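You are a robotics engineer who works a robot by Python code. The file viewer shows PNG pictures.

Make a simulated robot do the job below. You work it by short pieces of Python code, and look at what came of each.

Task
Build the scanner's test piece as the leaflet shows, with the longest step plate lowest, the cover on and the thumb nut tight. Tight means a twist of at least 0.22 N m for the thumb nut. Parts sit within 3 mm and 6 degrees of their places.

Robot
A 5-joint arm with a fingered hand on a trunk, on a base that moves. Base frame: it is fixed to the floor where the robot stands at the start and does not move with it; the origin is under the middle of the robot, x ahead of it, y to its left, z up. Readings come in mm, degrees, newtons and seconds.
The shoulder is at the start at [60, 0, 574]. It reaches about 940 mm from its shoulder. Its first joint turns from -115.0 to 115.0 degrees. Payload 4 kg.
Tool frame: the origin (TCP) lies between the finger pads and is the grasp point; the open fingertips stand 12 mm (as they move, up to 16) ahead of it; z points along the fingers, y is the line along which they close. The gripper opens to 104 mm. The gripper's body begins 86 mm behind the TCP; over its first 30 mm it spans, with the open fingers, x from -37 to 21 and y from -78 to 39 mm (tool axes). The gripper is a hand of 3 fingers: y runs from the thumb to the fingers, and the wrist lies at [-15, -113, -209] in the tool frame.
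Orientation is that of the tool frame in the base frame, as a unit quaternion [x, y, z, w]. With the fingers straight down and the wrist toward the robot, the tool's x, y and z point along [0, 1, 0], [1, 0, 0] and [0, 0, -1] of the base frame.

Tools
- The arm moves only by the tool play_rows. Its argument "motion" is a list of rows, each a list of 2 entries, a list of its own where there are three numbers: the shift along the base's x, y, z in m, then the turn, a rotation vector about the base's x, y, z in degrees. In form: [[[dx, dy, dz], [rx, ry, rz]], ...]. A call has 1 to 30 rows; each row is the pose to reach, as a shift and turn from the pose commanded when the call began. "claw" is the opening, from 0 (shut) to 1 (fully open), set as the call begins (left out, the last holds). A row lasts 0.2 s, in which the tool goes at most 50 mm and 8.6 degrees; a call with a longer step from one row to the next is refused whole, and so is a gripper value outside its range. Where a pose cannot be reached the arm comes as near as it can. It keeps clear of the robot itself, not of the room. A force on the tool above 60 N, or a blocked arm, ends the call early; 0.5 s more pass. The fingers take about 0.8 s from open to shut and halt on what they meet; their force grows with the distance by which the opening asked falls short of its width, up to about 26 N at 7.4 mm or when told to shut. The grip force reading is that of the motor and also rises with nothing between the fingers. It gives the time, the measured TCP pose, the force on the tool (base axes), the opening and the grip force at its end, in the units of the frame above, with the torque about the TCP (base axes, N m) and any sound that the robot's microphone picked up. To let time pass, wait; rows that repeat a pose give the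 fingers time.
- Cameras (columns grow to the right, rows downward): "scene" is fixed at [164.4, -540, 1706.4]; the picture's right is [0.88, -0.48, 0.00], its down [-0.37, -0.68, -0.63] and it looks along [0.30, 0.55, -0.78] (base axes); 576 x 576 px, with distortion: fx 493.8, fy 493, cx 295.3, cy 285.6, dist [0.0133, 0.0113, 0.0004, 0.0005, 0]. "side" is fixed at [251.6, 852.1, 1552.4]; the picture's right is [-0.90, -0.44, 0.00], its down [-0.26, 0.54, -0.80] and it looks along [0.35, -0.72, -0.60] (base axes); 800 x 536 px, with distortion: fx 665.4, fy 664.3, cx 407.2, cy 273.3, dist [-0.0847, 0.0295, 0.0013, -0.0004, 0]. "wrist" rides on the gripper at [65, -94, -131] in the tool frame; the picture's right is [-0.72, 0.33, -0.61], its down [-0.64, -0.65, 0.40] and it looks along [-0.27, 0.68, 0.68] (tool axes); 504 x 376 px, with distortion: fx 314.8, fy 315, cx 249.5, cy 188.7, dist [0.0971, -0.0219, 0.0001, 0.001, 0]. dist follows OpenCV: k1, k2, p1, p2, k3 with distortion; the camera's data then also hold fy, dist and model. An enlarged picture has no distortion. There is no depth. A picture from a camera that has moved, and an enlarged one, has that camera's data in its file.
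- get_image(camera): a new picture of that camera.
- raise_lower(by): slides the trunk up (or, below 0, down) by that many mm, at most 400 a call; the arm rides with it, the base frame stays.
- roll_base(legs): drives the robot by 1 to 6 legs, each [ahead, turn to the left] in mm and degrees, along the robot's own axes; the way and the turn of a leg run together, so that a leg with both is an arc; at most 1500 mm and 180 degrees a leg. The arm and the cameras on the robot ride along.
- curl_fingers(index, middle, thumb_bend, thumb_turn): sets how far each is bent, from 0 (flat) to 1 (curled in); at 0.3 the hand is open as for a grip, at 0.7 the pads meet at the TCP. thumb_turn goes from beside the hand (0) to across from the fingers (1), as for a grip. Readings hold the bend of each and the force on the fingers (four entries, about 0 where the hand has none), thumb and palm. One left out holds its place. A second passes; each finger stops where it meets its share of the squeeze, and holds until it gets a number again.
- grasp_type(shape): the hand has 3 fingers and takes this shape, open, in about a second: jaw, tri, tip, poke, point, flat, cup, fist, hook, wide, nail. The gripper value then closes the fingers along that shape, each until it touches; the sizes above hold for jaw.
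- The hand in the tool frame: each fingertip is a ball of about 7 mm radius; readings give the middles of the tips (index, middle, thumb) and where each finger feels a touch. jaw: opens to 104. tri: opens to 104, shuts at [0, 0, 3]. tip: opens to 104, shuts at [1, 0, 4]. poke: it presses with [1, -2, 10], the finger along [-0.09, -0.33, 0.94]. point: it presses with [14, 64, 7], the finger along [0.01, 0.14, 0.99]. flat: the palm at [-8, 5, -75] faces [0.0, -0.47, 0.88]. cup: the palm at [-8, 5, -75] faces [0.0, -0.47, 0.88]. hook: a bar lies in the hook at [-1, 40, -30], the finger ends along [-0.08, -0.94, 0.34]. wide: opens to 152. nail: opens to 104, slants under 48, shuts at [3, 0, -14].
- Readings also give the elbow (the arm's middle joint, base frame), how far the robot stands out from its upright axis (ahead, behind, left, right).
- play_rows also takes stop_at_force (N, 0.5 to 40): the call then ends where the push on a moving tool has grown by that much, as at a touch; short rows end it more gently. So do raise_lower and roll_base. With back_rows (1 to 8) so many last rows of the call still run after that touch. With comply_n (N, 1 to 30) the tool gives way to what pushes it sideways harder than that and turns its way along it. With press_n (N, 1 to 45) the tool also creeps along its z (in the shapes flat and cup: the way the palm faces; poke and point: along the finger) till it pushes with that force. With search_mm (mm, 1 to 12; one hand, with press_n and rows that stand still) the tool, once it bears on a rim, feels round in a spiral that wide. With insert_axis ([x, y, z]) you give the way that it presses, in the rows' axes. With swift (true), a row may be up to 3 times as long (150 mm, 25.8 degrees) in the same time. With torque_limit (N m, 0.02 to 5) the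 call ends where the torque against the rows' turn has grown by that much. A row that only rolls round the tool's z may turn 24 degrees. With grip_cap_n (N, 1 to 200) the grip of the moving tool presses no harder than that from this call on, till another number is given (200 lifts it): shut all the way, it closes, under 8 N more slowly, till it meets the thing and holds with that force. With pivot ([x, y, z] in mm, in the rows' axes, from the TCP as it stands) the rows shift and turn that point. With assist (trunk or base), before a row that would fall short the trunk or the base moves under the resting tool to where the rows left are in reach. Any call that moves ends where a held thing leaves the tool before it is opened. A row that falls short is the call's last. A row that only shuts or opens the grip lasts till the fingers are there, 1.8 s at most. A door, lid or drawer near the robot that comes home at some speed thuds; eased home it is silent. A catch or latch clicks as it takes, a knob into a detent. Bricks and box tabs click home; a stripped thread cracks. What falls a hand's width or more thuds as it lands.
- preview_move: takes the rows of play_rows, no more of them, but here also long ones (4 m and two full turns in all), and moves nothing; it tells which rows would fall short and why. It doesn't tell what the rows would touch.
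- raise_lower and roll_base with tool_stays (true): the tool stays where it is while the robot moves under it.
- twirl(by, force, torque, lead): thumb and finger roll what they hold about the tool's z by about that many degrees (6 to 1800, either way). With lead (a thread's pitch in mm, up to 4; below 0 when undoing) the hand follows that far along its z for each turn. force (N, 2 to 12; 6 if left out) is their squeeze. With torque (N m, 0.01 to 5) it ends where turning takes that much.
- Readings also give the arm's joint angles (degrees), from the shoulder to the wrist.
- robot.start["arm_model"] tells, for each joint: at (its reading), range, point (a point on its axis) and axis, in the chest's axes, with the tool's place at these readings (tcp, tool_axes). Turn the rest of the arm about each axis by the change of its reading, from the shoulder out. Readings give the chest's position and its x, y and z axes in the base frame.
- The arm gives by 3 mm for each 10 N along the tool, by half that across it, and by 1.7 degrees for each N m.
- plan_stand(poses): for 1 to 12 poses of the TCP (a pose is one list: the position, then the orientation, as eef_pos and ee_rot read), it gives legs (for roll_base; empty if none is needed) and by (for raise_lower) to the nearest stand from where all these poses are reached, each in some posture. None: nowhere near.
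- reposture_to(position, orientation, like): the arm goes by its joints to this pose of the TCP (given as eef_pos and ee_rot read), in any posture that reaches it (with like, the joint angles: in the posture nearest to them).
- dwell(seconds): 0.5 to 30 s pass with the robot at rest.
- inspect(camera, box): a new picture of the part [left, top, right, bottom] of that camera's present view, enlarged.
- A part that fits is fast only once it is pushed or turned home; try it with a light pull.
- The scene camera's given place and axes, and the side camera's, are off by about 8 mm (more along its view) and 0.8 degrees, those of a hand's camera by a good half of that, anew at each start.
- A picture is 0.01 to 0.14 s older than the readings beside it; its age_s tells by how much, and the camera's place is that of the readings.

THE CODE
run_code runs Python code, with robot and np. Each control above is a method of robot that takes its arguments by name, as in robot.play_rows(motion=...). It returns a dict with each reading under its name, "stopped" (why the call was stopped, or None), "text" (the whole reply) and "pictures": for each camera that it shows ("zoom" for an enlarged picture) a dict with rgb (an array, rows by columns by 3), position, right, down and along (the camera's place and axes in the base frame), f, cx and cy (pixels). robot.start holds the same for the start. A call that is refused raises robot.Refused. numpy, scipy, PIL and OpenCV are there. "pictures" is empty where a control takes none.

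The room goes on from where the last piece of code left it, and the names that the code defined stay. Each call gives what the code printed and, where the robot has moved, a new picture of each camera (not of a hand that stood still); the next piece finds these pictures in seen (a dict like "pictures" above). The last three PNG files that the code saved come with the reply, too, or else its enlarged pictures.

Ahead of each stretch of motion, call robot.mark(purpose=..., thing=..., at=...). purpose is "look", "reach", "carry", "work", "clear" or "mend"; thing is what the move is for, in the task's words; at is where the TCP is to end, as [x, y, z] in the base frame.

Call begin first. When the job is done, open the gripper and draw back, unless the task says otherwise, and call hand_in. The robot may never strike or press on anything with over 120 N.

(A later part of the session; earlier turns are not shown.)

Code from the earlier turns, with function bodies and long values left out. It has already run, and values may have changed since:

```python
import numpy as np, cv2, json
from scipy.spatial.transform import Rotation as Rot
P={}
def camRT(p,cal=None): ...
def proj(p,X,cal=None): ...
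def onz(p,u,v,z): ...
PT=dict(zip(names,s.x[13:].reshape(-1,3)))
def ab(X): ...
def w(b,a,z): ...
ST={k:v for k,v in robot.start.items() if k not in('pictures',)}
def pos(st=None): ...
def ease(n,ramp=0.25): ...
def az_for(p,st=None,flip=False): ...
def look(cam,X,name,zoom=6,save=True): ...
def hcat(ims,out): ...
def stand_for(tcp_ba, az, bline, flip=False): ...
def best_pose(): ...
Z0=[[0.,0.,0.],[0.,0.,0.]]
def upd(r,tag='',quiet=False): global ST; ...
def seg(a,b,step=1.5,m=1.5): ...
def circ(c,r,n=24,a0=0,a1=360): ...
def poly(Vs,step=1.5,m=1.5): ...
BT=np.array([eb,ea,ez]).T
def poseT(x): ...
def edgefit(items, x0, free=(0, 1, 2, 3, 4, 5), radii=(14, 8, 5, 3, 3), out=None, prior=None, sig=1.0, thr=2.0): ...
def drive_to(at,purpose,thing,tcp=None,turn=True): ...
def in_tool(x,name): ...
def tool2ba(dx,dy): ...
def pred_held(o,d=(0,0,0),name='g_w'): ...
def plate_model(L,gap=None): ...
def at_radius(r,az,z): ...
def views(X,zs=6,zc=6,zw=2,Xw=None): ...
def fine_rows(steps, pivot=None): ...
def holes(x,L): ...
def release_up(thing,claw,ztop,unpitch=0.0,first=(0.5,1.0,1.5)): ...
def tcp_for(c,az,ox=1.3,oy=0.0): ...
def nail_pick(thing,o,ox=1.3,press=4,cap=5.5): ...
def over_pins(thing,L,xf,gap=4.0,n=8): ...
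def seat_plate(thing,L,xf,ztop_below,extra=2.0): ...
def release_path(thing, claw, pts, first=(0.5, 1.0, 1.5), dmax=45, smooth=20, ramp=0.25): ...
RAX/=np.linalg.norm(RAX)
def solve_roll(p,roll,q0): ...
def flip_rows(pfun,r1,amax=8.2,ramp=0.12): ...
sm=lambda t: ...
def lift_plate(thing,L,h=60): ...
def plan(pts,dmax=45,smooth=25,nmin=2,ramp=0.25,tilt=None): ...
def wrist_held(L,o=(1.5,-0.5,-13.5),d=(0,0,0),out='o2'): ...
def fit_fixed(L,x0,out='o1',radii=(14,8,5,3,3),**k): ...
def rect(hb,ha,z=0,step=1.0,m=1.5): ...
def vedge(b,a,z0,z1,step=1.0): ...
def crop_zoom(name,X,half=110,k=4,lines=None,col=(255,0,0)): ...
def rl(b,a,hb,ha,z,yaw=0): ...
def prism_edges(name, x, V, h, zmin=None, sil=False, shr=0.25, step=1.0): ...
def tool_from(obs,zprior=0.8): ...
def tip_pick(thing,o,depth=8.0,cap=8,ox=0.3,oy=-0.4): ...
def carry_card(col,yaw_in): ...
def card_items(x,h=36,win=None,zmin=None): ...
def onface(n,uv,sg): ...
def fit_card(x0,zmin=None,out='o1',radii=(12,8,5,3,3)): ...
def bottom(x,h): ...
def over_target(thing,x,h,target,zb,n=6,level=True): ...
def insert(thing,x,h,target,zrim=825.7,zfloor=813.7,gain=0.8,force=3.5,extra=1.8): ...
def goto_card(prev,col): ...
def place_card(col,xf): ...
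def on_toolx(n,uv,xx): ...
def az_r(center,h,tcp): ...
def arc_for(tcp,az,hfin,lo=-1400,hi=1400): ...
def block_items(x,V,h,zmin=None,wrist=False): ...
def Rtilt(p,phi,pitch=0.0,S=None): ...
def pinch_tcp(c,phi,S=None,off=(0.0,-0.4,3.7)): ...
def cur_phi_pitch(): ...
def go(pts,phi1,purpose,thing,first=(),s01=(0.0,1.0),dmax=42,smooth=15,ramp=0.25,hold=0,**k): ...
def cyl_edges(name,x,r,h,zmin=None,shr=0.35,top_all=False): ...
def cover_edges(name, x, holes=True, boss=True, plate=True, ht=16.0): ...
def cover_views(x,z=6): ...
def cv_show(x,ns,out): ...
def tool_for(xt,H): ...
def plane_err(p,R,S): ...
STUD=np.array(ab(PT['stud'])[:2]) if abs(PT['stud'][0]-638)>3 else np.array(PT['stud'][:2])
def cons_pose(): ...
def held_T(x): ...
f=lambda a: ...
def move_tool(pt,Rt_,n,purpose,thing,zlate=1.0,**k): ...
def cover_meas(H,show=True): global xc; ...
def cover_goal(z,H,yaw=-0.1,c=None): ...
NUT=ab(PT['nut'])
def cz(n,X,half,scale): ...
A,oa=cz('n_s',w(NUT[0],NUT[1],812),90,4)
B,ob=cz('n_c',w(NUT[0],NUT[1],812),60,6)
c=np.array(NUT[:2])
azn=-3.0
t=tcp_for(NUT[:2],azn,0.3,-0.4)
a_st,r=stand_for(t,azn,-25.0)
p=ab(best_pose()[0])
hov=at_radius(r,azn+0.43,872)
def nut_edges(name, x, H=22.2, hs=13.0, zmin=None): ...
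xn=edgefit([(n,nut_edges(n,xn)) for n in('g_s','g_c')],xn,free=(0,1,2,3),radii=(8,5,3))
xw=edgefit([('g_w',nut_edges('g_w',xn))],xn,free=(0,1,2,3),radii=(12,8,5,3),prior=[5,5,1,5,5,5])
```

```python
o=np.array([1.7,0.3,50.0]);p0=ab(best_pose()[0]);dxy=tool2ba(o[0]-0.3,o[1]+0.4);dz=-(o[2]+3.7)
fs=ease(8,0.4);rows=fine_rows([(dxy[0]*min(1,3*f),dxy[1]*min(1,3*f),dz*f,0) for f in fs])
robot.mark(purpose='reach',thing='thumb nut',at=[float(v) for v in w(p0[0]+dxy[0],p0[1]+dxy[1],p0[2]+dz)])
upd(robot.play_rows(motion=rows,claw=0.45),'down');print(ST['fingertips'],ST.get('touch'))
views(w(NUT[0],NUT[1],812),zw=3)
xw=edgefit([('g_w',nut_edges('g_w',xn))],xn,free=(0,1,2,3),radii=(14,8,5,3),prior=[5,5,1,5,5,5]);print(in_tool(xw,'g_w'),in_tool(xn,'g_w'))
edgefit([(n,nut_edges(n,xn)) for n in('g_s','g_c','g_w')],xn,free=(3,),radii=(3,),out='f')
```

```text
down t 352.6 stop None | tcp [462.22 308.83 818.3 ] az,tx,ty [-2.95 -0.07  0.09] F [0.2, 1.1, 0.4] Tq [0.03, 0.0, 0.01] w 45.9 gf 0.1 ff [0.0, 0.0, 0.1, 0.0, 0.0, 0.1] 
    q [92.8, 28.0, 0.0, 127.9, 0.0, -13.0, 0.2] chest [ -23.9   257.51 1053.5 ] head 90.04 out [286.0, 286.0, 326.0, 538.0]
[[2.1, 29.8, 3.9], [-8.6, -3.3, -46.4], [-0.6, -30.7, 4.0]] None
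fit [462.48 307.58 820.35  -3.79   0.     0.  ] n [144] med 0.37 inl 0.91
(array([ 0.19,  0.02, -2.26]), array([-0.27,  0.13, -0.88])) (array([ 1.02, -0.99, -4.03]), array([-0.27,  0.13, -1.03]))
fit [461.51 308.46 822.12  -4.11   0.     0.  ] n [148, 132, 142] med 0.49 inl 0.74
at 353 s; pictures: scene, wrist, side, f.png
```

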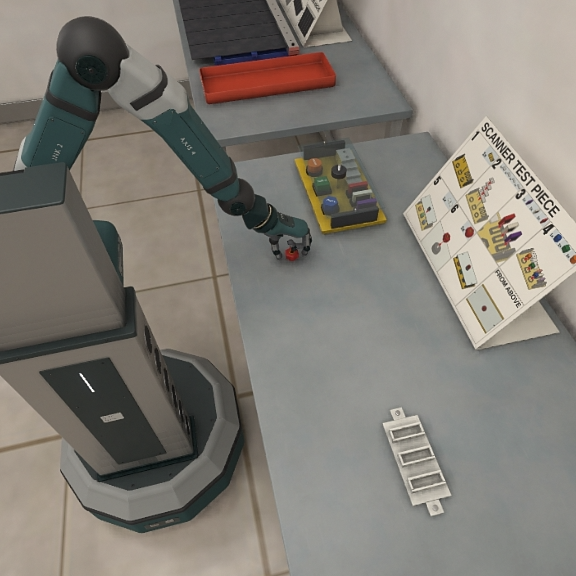

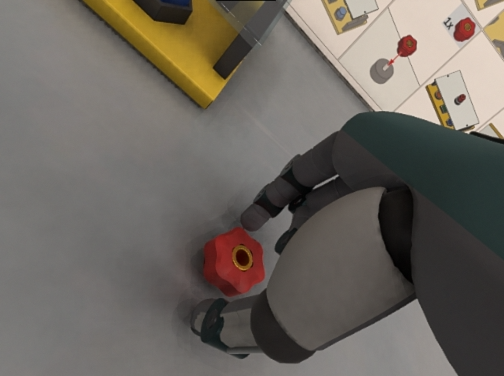

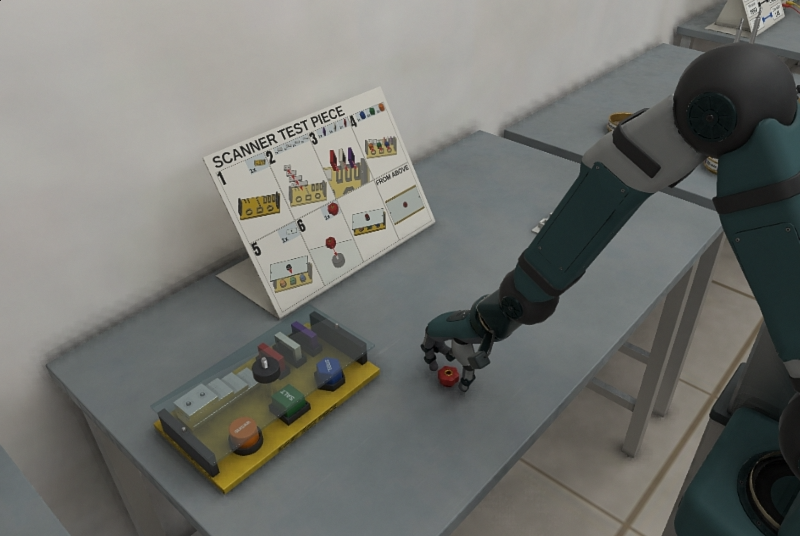

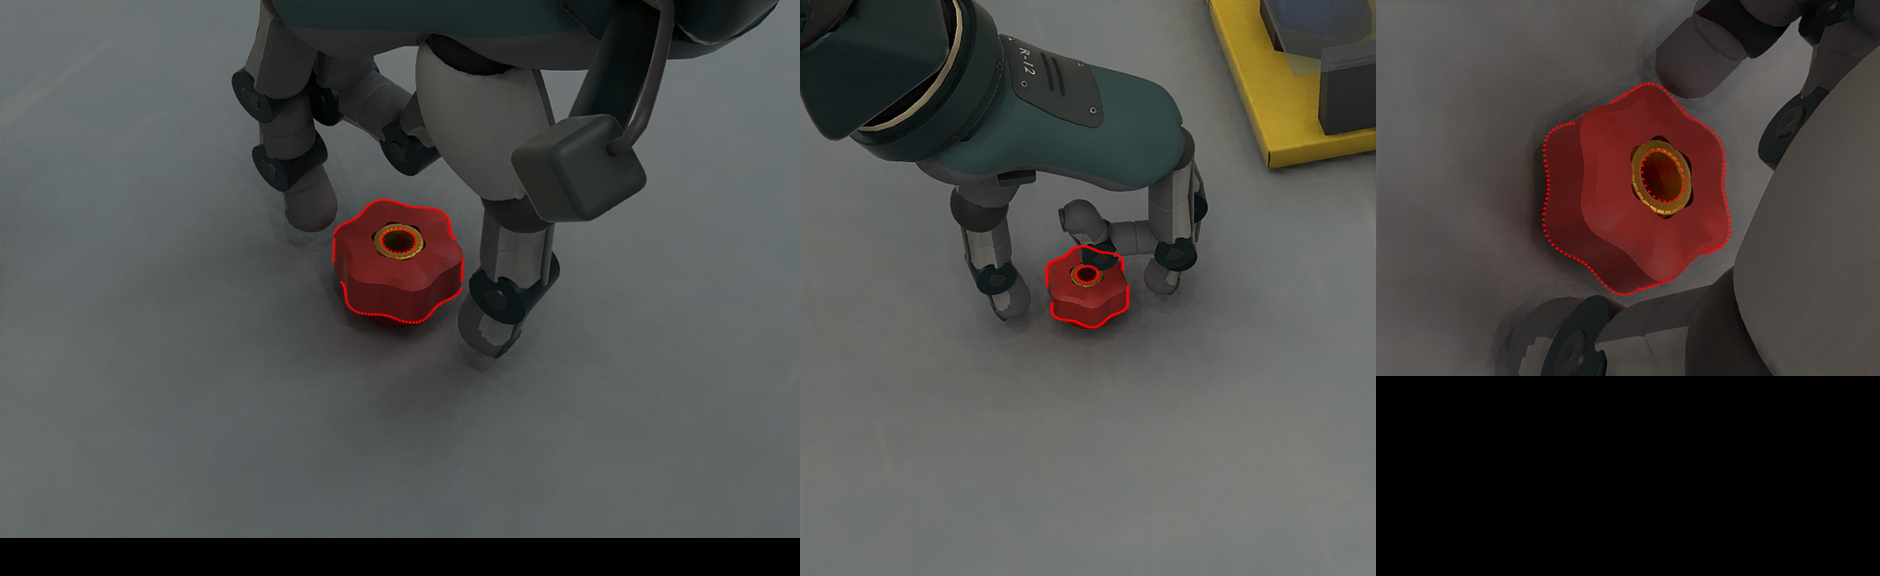

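```python
upd(robot.play_rows(motion=[Z0]*2,claw=0.0,grip_cap_n=8),'close');print(ST['fingertips'],ST.get('touch'))
views(w(NUT[0],NUT[1],812),zw=3)
xn=edgefit([(n,nut_edges(n,xn)) for n in('g_s','g_c')],xn,radii=(8,5,3),prior=[5,5,5,10,3,3])
xw=edgefit([('g_w',nut_edges('g_w',xn))],xn,free=(0,1,2,3),radii=(14,8,5,3),prior=[5,5,1,5,5,5]);print(in_tool(xw,'g_w'),in_tool(xn,'g_w'))
edgefit([(n,nut_edges(n,xn)) for n in('g_s','g_c','g_w')],xn,free=(3,),radii=(3,),out='f')
```

```text
close t 354.3 stop None | tcp [462.13 308.81 818.4 ] az,tx,ty [-2.95 -0.07  0.09] F [0.3, -0.2, -0.2] Tq [-0.02, -0.01, -0.04] w 27.5 gf 6.7 ff [6.6, 0.0, 0.1, 0.0, 7.2, 0.0] 
    q [92.8, 28.0, 0.0, 127.9, 0.0, -13.0, 0.2] chest [ -23.99  257.49 1053.5 ] head 90.04 out [286.0, 286.0, 326.0, 532.0]
[[0.1, 21.4, 4.3], [-8.8, -3.6, -53.4], [0.1, -22.3, 3.8]] [[-1.9, 17.3, 4.0], None, [0.8, -17.5, 3.6]]
fit [461.73 307.82 822.37  -7.25   0.02   1.38] n [133, 133] med 0.38 inl 0.87
fit [462.52 307.13 820.98  -7.38   0.02   1.38] n [115] med 0.34 inl 0.83
(array([-0.2 ,  0.27, -2.79]), array([-0.2 ,  1.5 , -4.46])) (array([ 0.46, -0.54, -4.18]), array([-0.2 ,  1.5 , -4.33]))
fit [461.73 307.82 822.37  -7.64   0.02   1.38] n [133, 136, 116] med 0.51 inl 0.75
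at 354 s; pictures: scene, wrist, side, f.png
```

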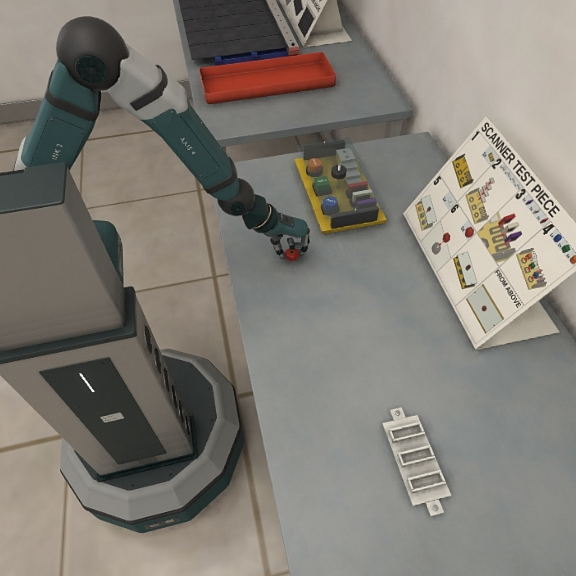

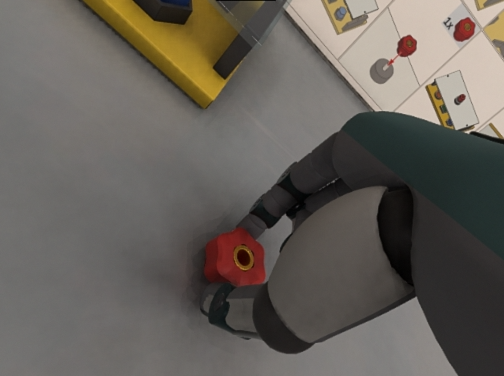

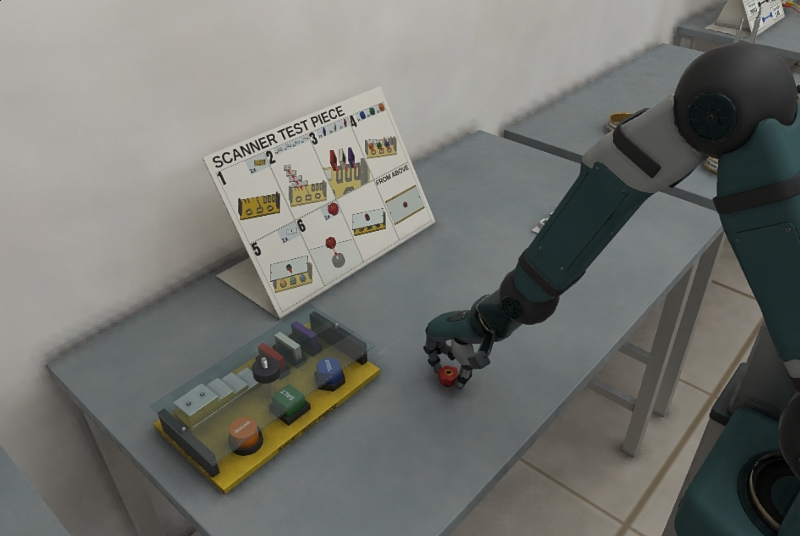

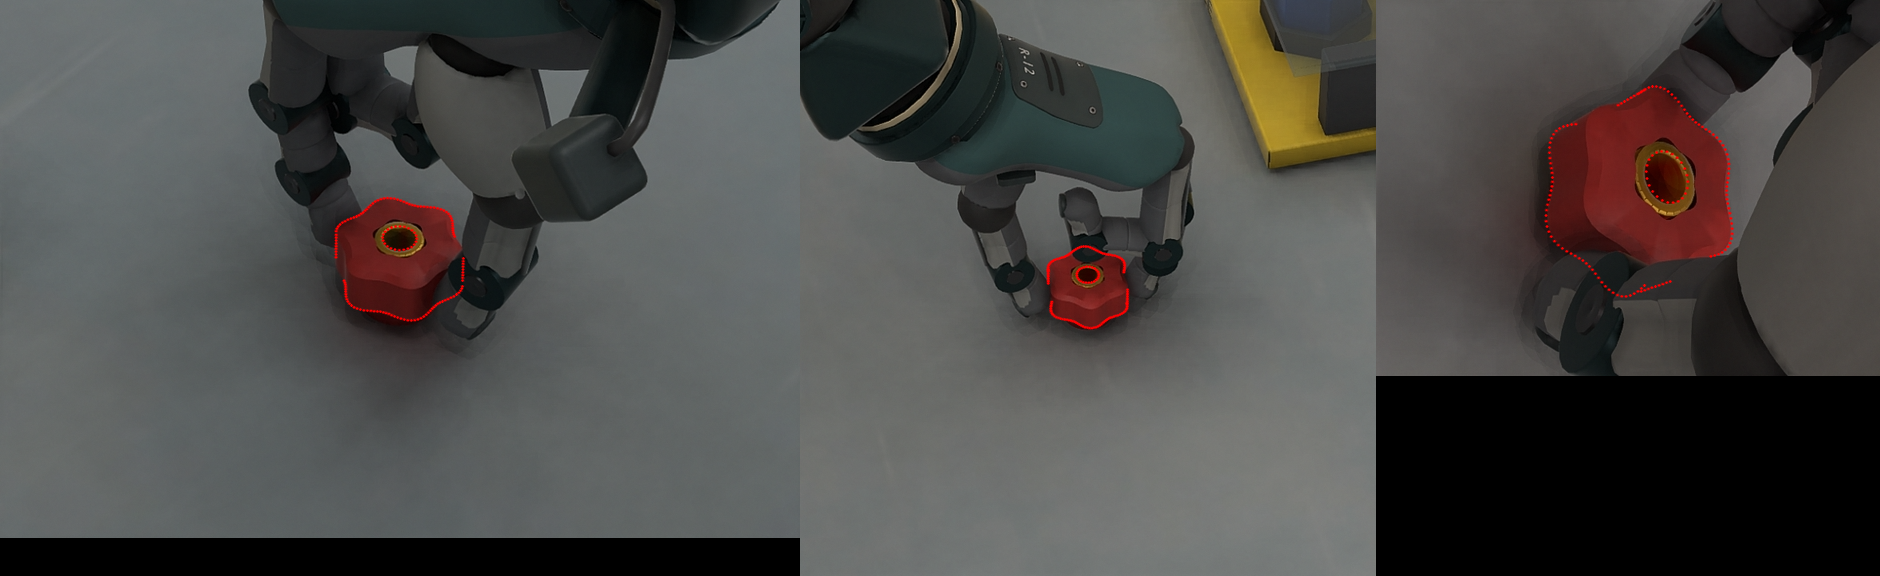

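```python
look('side',w(638,515,880),'st_s',6,False);look('scene',w(638,515,880),'st_c',6,False)
xs=np.r_[STUD,888.9,0,0,0]
xs=edgefit([(n,cyl_edges(n,xs,4.0,13,zmin=-12.4,shr=0.5)) for n in('st_s','st_c')],xs,free=(0,1,2),radii=(5,3,3))
xbs=edgefit([(n,cyl_edges(n,np.r_[STUD,874.7,0,0,0],20,16)) for n in('st_s','st_c')],np.r_[STUD,874.7,0,0,0],free=(0,1,2),radii=(5,3,3))
A,oa=cz('st_s',w(638,515,878),100,3.6);B,ob=cz('st_c',w(638,515,878),60,6);hcat([A,B],'s')
HN=held_T(xn);az=az_for(w(*STUD,910));t=tcp_for(STUD,az,0.3,-0.4);print(az,t)
p=ab(best_pose()[0])
go([(p[0]+1,p[1]+1,860),(540,400,925),(t[0]-6,t[1]-7,928),(t[0],t[1],912.5)],0.0,'carry','thumb nut',first=(2,6),dmax=40,smooth=14)
print(ST['fingertips'],ST.get('touch'))
def nut_pred(H):
    p0,R0=cons_pose();t=p0+R0@H[0];Q=BT.T@R0@H[1];yw=np.degrees(np.arctan2(Q[1,0],Q[0,0]))
    rv=np.degrees(Rot.from_matrix(Rot.from_euler('z',-yw,degrees=True).as_matrix()@Q).as_rotvec());return np.r_[ab(t),yw,rv[:2]]
x0=nut_pred(HN);print(x0);views(w(*x0[:3])-[0,0,12],zw=3)
xn=edgefit([(n,nut_edges(n,x0)) for n in('g_s','g_c')],x0,radii=(10,6,4,3),prior=[5,5,5,10,3,3],out='f');print(bottom(xn,22.7))
```

```text
fit [638.02 515.32 889.09   0.     0.     0.  ] n [28, 28] med 0.32 inl 0.88
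fit [637.28 515.02 874.38   0.     0.     0.  ] n [128, 134] med 0.37 inl 0.9
15.366705133444535 [638.47 514.86]
go t 358.2 stop None | tcp [638.85 515.19 912.  ] az,tx,ty [15.35  0.    0.  ] F [0.0, -0.3, -0.4] Tq [-0.02, -0.03, -0.01] w 28.4 gf 3.5 ff [2.9, 0.0, 0.0, 0.0, 3.3, 0.0] 
    q [74.7, 42.8, 0.0, 79.4, 0.0, 20.8, 0.0] chest [ -23.9   257.51 1053.5 ] head 90.04 out [308.0, 286.0, 326.0, 709.0]
[[-0.2, 22.3, 4.4], [-8.9, -3.2, -54.8], [0.2, -22.8, 3.4]] [[-2.5, 16.9, 3.9], None, [1.0, -15.7, 3.4]]
[639.17 514.71 915.5   11.21  -0.15   1.38]
fit [640.32 514.29 915.1    9.48   0.23   1.58] n [129, 140] med 0.34 inl 0.85
[639.68 514.28 892.41]
at 358 s; pictures: scene, wrist, side, s.png, f.png
```

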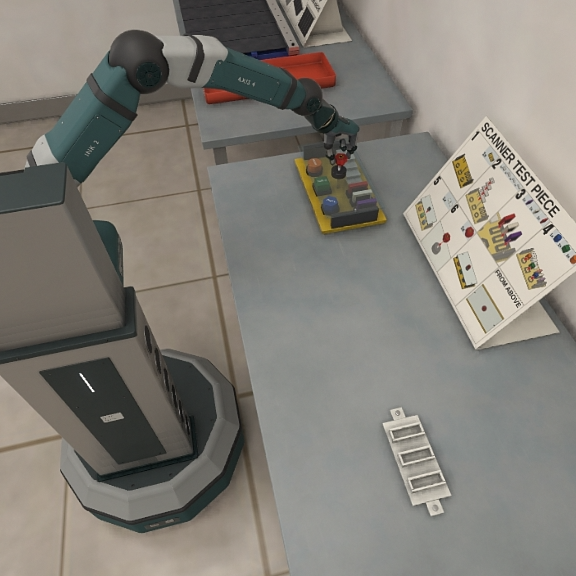

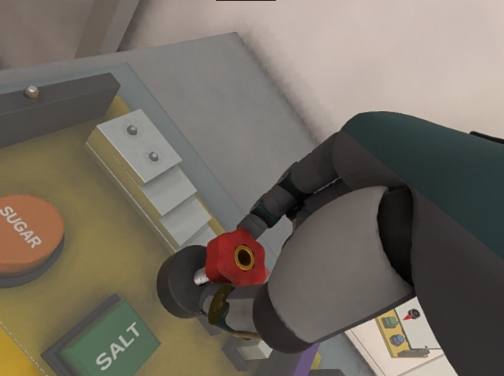

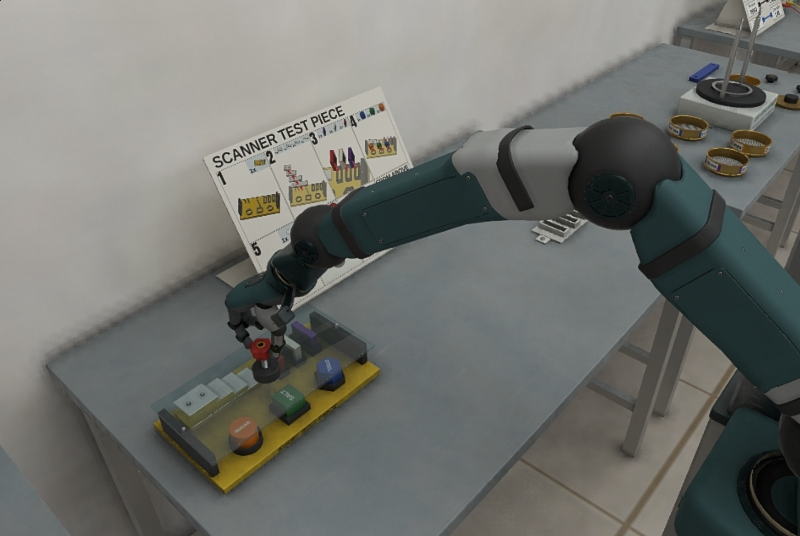

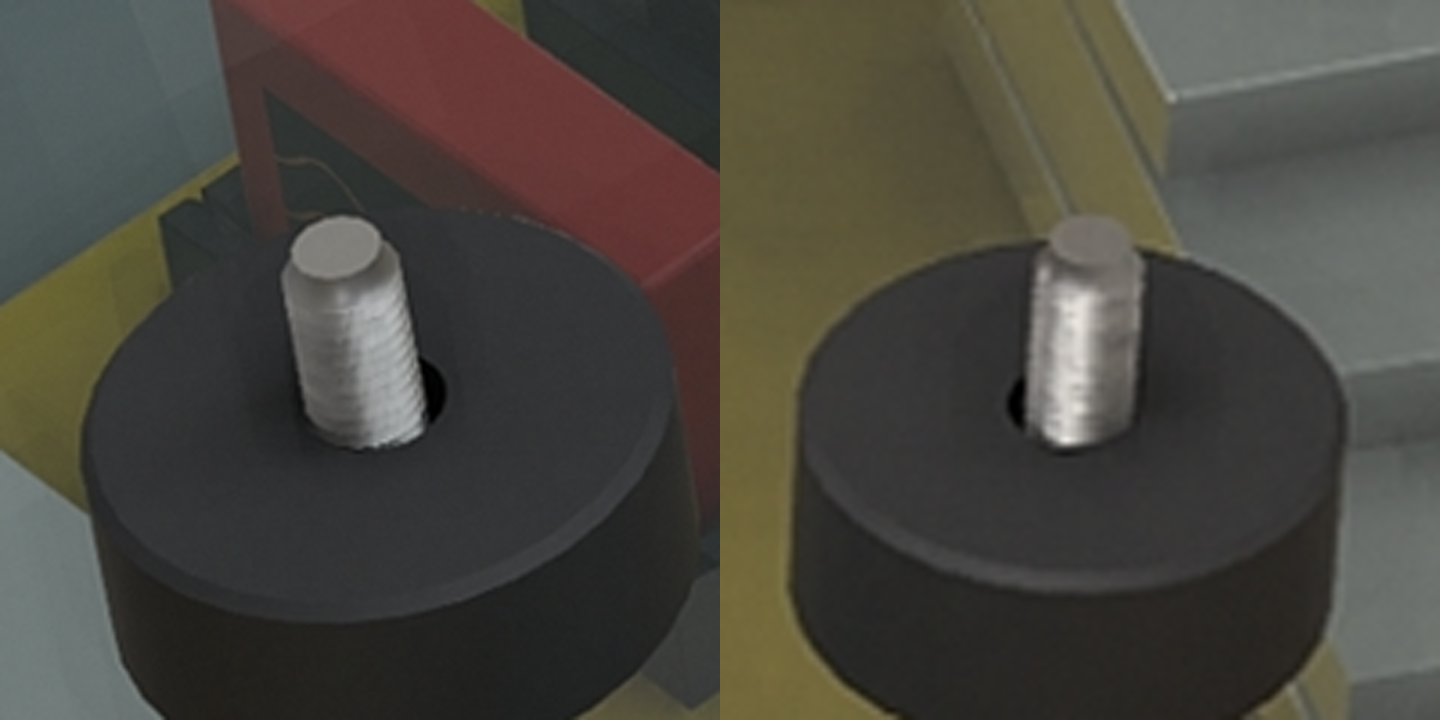

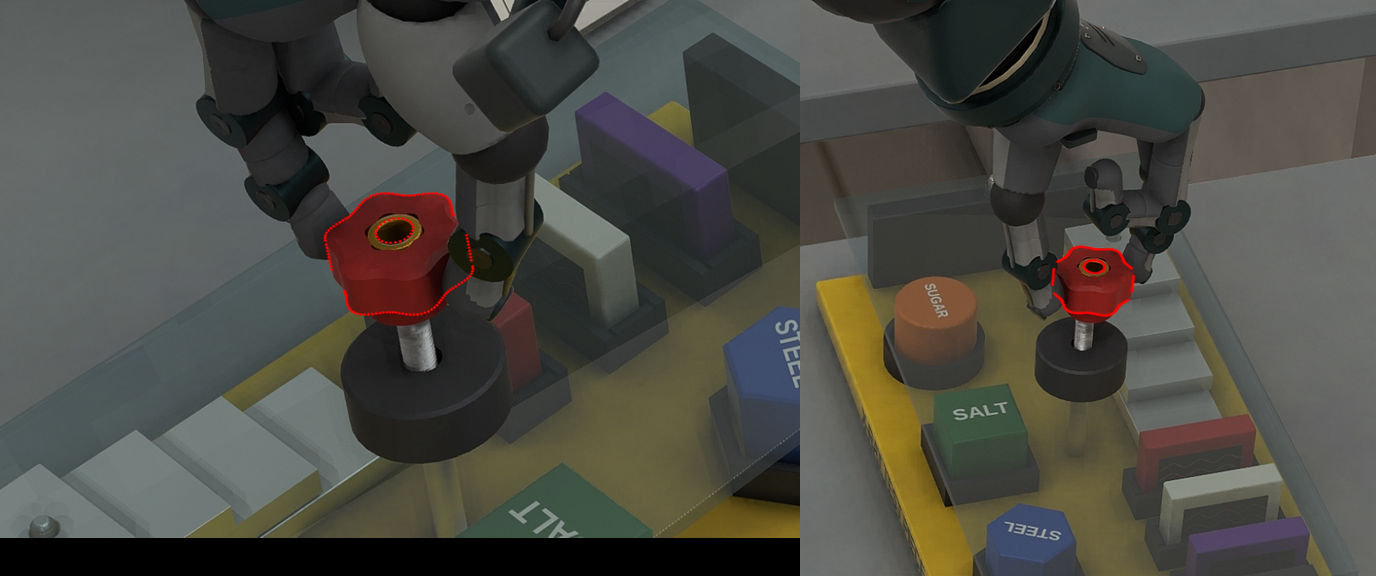

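```python
STUD=np.array([638.0,515.2]);HN=held_T(xn)
B=bottom(xn,22.7);d=(STUD-B[:2])*0.9;print(d)
zs=[0.4,1.2,2.2,3.2,4.2,5.4,6.6,8,9.5,11,12.5,14,15.5,17,18]
z0=best_pose()[0][2];robot.mark(purpose='carry',thing='thumb nut',at=[float(v) for v in pos()+[0,0,-8]])
upd(robot.play_rows(motion=fine_rows([(d[0],d[1],-z,0) for z in zs]),stop_at_force=2.0),'insert');print(best_pose()[0][2]-z0,ST['fingertips'],ST.get('touch'),ST.get('sound'))
x0=nut_pred(HN);print(x0);views(w(*x0[:3])-[0,0,12],zw=3)
xn=edgefit([(n,nut_edges(n,x0)) for n in('g_s','g_c')],x0,radii=(10,6,4,3),prior=[5,5,5,10,3,3],out='f');print(bottom(xn,22.7))
```

```text
[-1.51  0.83]
insert t 361.6 stop stopped in row 15: the force on the tool changed by as much as was asked; the commanded pose now lies on the row's line, as far along as the tool got | tcp [637.82 517.09 896.9 ] az,tx,ty [15.35  0.    0.  ] F [0.0, -0.2, 0.3] Tq [0.0, 0.01, 0.0] w 31.1 gf 4.1 ff [3.8, 0.0, 0.0, 0.0, 3.9, 0.0] 
    q [74.5, 43.7, 0.0, 80.1, 0.0, 19.1, 0.1] chest [ -23.99  257.49 1053.5 ] head 90.03 out [310.0, 286.0, 326.0, 708.0]
-14.047869265870872 [[1.2, 20.3, 3.4], [-8.9, -3.2, -54.8], [-0.8, -23.2, 3.3]] [[-0.1, 16.7, 3.8], None, [0.7, -17.2, 2.6]] None
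[639.21 515.08 901.06   9.51   0.27   1.62]
fit [638.1  515.24 902.1    8.47   0.45   0.54] n [130, 143] med 0.36 inl 0.86
[637.86 515.38 879.4 ]
at 362 s; pictures: scene, wrist, side, f.png
```

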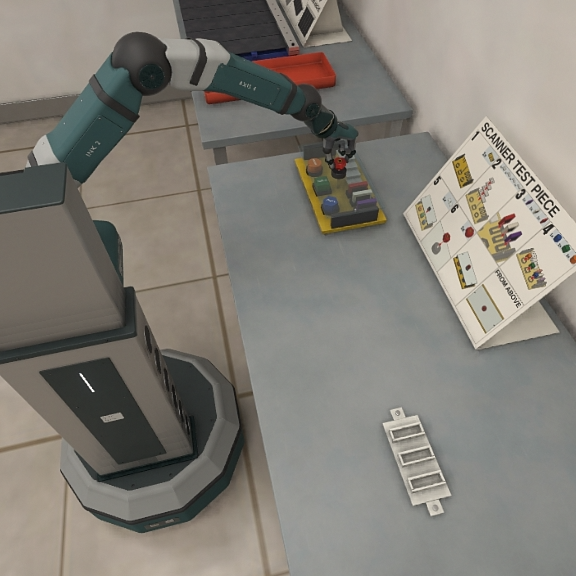

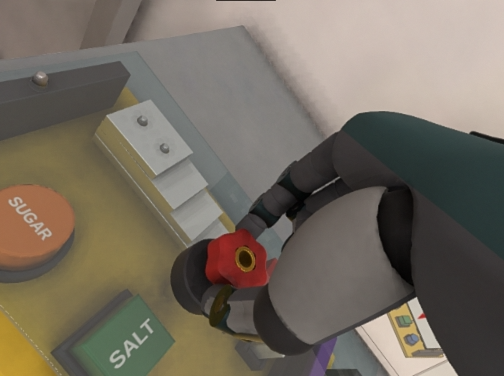

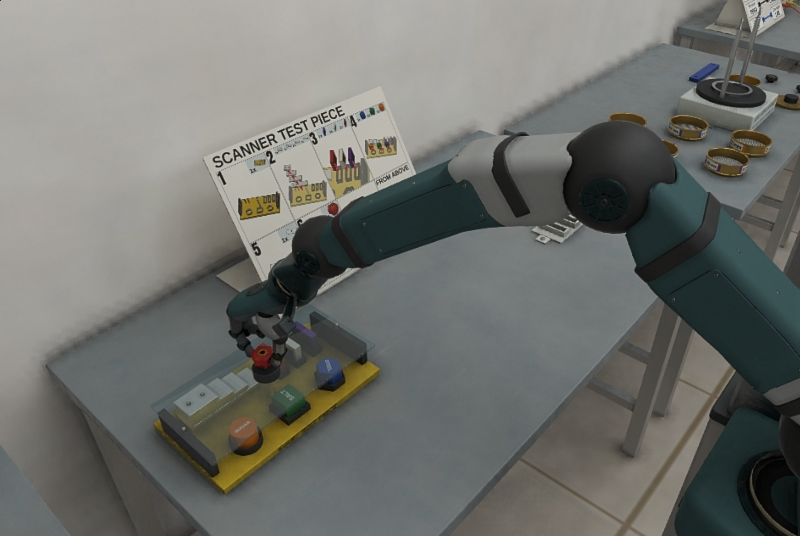

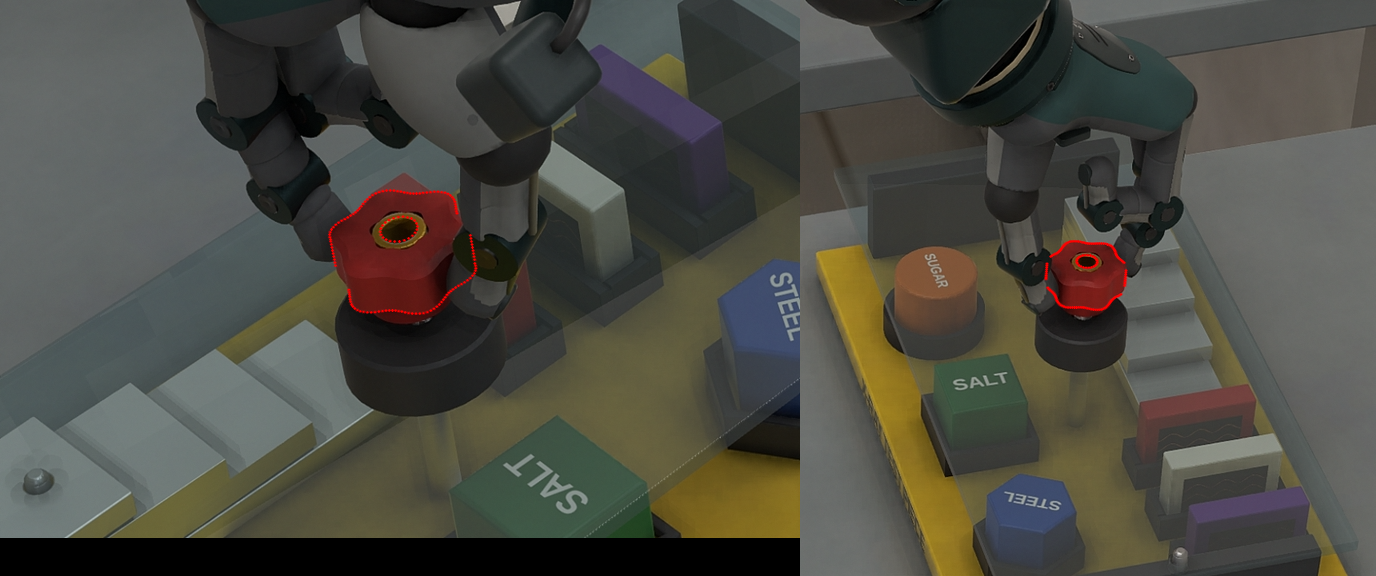

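```python
xn0=xn.copy()
robot.mark(purpose='work',thing='thumb nut',at=[float(v) for v in pos()+[0,0,-1.25]])
r=upd(robot.twirl(by=360,force=6,torque=0.3,lead=1.25),'twirl');print(r['text'])
def nut_meas(z):
    views(w(*STUD,z-12),zw=3);best=None
    import io,contextlib
    for yw in range(0,60,10):
        x0=np.r_[STUD,z,yw,0,0];buf=io.StringIO()
        with contextlib.redirect_stdout(buf): x=edgefit([(n,nut_edges(n,x0)) for n in('g_s','g_c')],x0,free=(0,1,2,3),radii=(8,5,3),prior=[1,1,3,20,3,3])
        s=buf.getvalue();sc=float(s.split('inl')[1])*sum(eval(s.split(' n ')[1].split(' med')[0]))
        if best is None or sc>best[0]: best=(sc,x)
    x=best[1];x=edgefit([(n,nut_edges(n,x)) for n in('g_s','g_c')],x,radii=(4,3),prior=[2,2,3,20,2,2],out='f');print('bottom',bottom(x,22.7));return x
xn=nut_meas(901)
```

```text
twirl t 384.1 stop None | tcp [637.8  517.19 897.2 ] az,tx,ty [15.35 -0.16 -0.  ] F [0.0, 0.2, -0.2] Tq [-0.01, 0.0, 0.02] w 35.0 gf 0.0 ff [0.1, 0.1, 0.1, 0.0, 0.1, 0.0] 
    q [74.5, 43.7, 0.0, 80.3, 0.0, 18.9, 0.1] chest [ -23.92  257.61 1053.5 ] head 90.04 out [309.0, 286.0, 326.0, 709.0]
time: 384.1
eef_pos: [750.1, 334.1, 897.2]
ee_rot: [0.705, 0.709, 0.001, 0.001]
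force: [0.0, 0.2, -0.2]
wrist_torque: [-0.01, 0.0, 0.02]
width: 35.0
gripper_force: 0.0
shape: tip
bend: [0.57, 0.93, 0.59, 1.0]
finger forces: [0.1, 0.1, 0.1, 0.0, 0.1, 0.0]
fingertips: [[7.5, 23.6, 4.2], [-9.3, -3.2, -48.5], [-8.1, -24.8, 2.5]]
joint angles: [74.5, 43.7, 0.0, 80.3, 0.0, 18.9, 0.1]
elbow: [319.7, 314.0, 1272.9]
trunk travel left (down, up): [-567.0, 423.0]
robot x, y, heading: [46.3, 253.9, 75.0]
stands out: [309.0, 286.0, 326.0, 709.0]
chest position: [43.7, 255.0, 1053.5]
chest axes: [[0.2586, 0.966, 0.0], [-0.966, 0.2586, 0.0001], [0.0001, 0.0, 1.0]]
fingers rolled: 359.0
strokes: 11
fit [638.11 515.28 900.33  47.23   0.85   0.26] n [146, 132] med 0.34 inl 0.84
bottom [637.79 515.43 877.63]
at 384 s; pictures: scene, wrist, side, f.png
```

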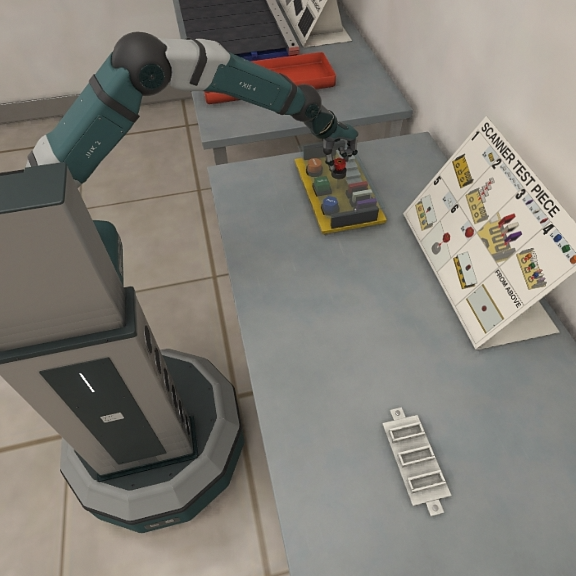

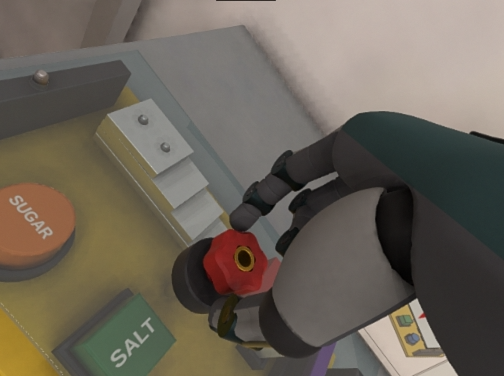

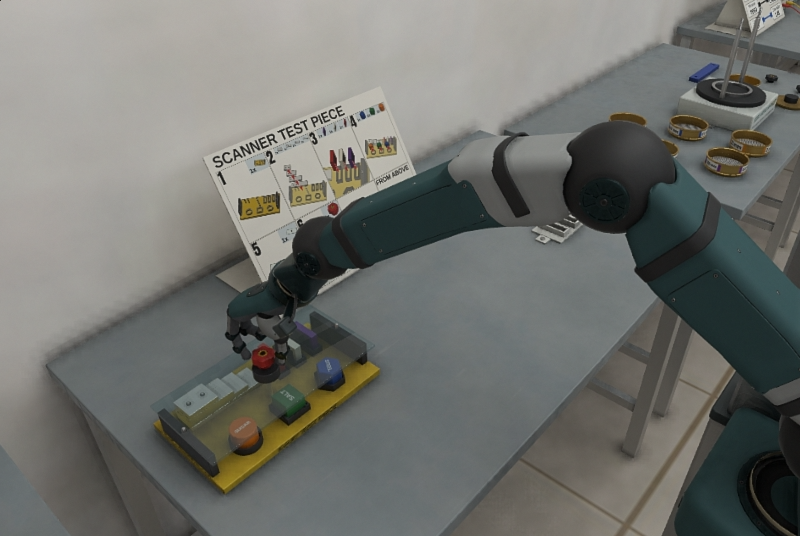

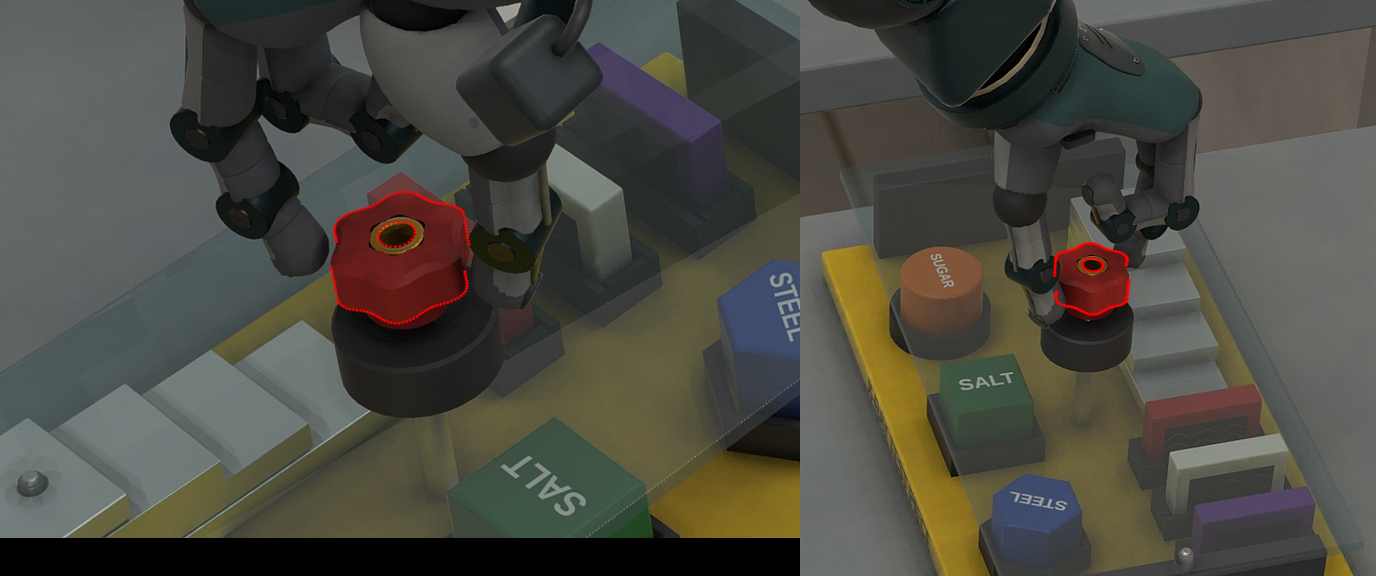

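```python
robot.mark(purpose='work',thing='thumb nut',at=[float(v) for v in pos()+[0,0,-3.2]])
r=upd(robot.twirl(by=900,force=7,torque=0.12,lead=1.7),'twirl');print(r['text'][r['text'].find('chest axes'):],r['stopped'],r.get('sound'),ST['fingertips'])
xn=nut_meas(897.5)
```

```text
twirl t 432.2 stop the wrist has no room to roll | tcp [635.78 516.23 892.5 ] az,tx,ty [15.6  -0.16 -0.  ] F [0.5, 0.3, -0.1] Tq [-0.04, -0.01, 0.02] w 29.7 gf 4.2 ff [4.2, 0.1, 0.0, 0.0, 4.3, 0.0] 
    q [74.5, 44.0, 0.0, 80.5, 0.0, 18.4, -0.2] chest [ -23.92  257.61 1053.5 ] head 90.04 out [309.0, 286.0, 326.0, 707.0]
chest axes: [[0.2587, 0.9659, 0.0], [-0.9659, 0.2587, 0.0002], [0.0002, 0.0, 1.0]]
fingers rolled: 751.0
strokes: 20
stopped: the wrist has no room to roll the wrist has no room to roll None [[-0.5, 22.4, 4.0], [-9.5, -2.6, -56.4], [0.4, -22.0, 2.9]]
fit [638.08 515.25 896.93  13.73   0.52   0.61] n [126, 141] med 0.34 inl 0.88
bottom [637.79 515.4  874.23]
at 432 s; pictures: scene, wrist, side, f.png
```

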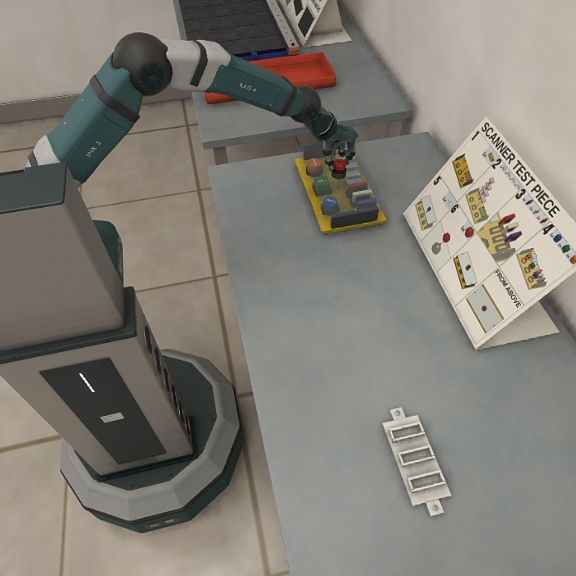

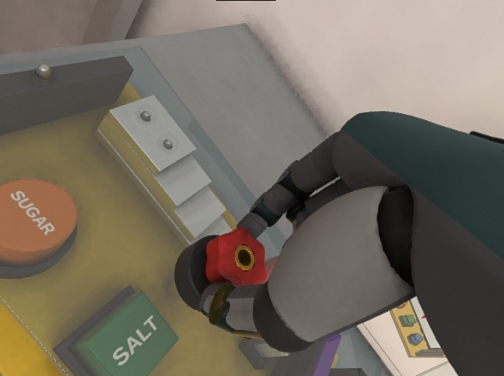

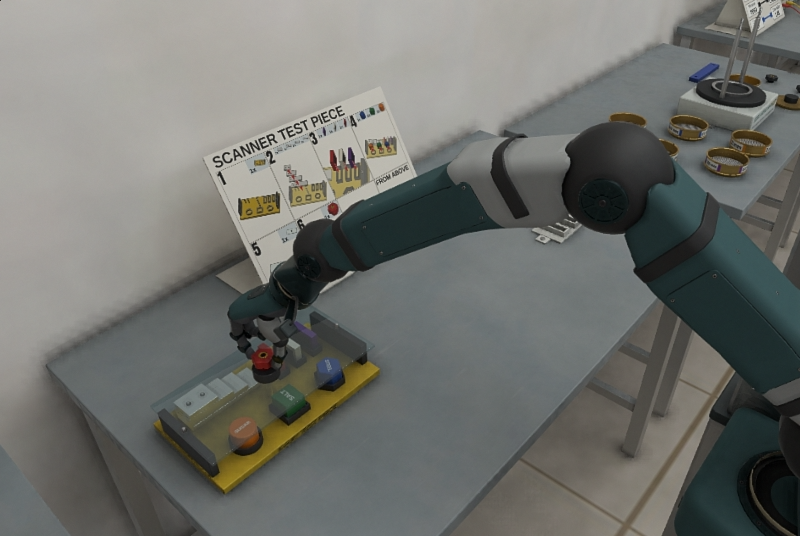

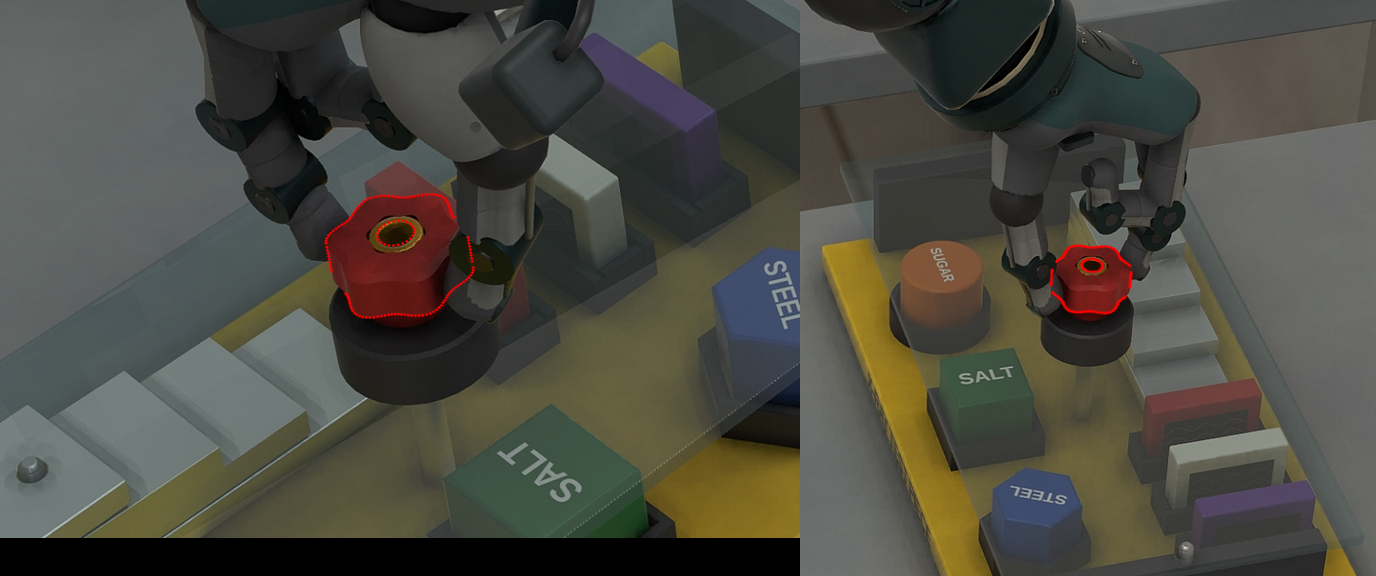

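```python
xw=edgefit([('g_w',nut_edges('g_w',xn))],xn,free=(0,1,2,3),radii=(14,8,5,3),prior=[5,5,1,5,5,5]);print(in_tool(xw,'g_w'),in_tool(xn,'g_w'),RAX)
robot.mark(purpose='work',thing='thumb nut',at=[float(v) for v in pos()])
r=upd(robot.play_rows(motion=[Z0]*4,claw=0.0,grip_cap_n=200),'squeeze');print(r['text'])
```

```text
fit [637.41 514.53 896.25  13.4    0.52   0.61] n [112] med 0.31 inl 0.83
(array([-0.7,  0.6, -2.8]), array([ 0.45,  0.83, -2.26])) (array([-0.18,  1.44, -3.47]), array([ 0.45,  0.83, -1.93])) [0.  0.6 0.8]
squeeze t 433.5 stop None | tcp [635.67 516.62 892.3 ] az,tx,ty [15.6  -0.16 -0.  ] F [-0.3, 0.2, -0.1] Tq [-0.01, -0.01, 0.04] w 28.9 gf 19.6 ff [13.5, 0.1, 0.0, 0.0, 15.0, 0.0] 
    q [74.5, 44.0, 0.0, 80.5, 0.0, 18.4, -0.2] chest [ -23.95  257.71 1053.5 ] head 90.04 out [309.0, 286.0, 326.0, 707.0]
time: 433.5
eef_pos: [747.9, 334.1, 892.3]
ee_rot: [0.704, 0.711, 0.001, 0.001]
force: [-0.3, 0.2, -0.1]
mean force: [-0.07, 0.75, -0.12]
wrist_torque: [-0.01, -0.01, 0.04]
width: 28.9
gripper_force: 19.6
shape: tip
bend: [0.59, 1.0, 0.6, 1.0]
finger forces: [13.5, 0.1, 0.0, 0.0, 15.0, 0.0]
fingertips: [[1.7, 21.2, 4.5], [-9.4, -1.7, -57.9], [0.3, -20.5, 3.0]]
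touch: [[-1.5, 17.3, 4.7], -, [-1.8, -15.8, 2.9]]
joint angles: [74.5, 44.0, 0.0, 80.5, 0.0, 18.4, -0.2]
elbow: [322.0, 315.9, 1272.8]
joints allow a turn about the tool's z of: [0.0, 0.0]
trunk travel left (down, up): [-567.0, 423.0]
robot x, y, heading: [46.3, 253.9, 75.0]
stands out: [309.0, 286.0, 326.0, 707.0]
chest position: [43.7, 255.1, 1053.5]
chest axes: [[0.2587, 0.966, -0.0001], [-0.966, 0.2587, 0.0001], [0.0002, 0.0001, 1.0]]
at 433 s; pictures: scene, wrist, side
```

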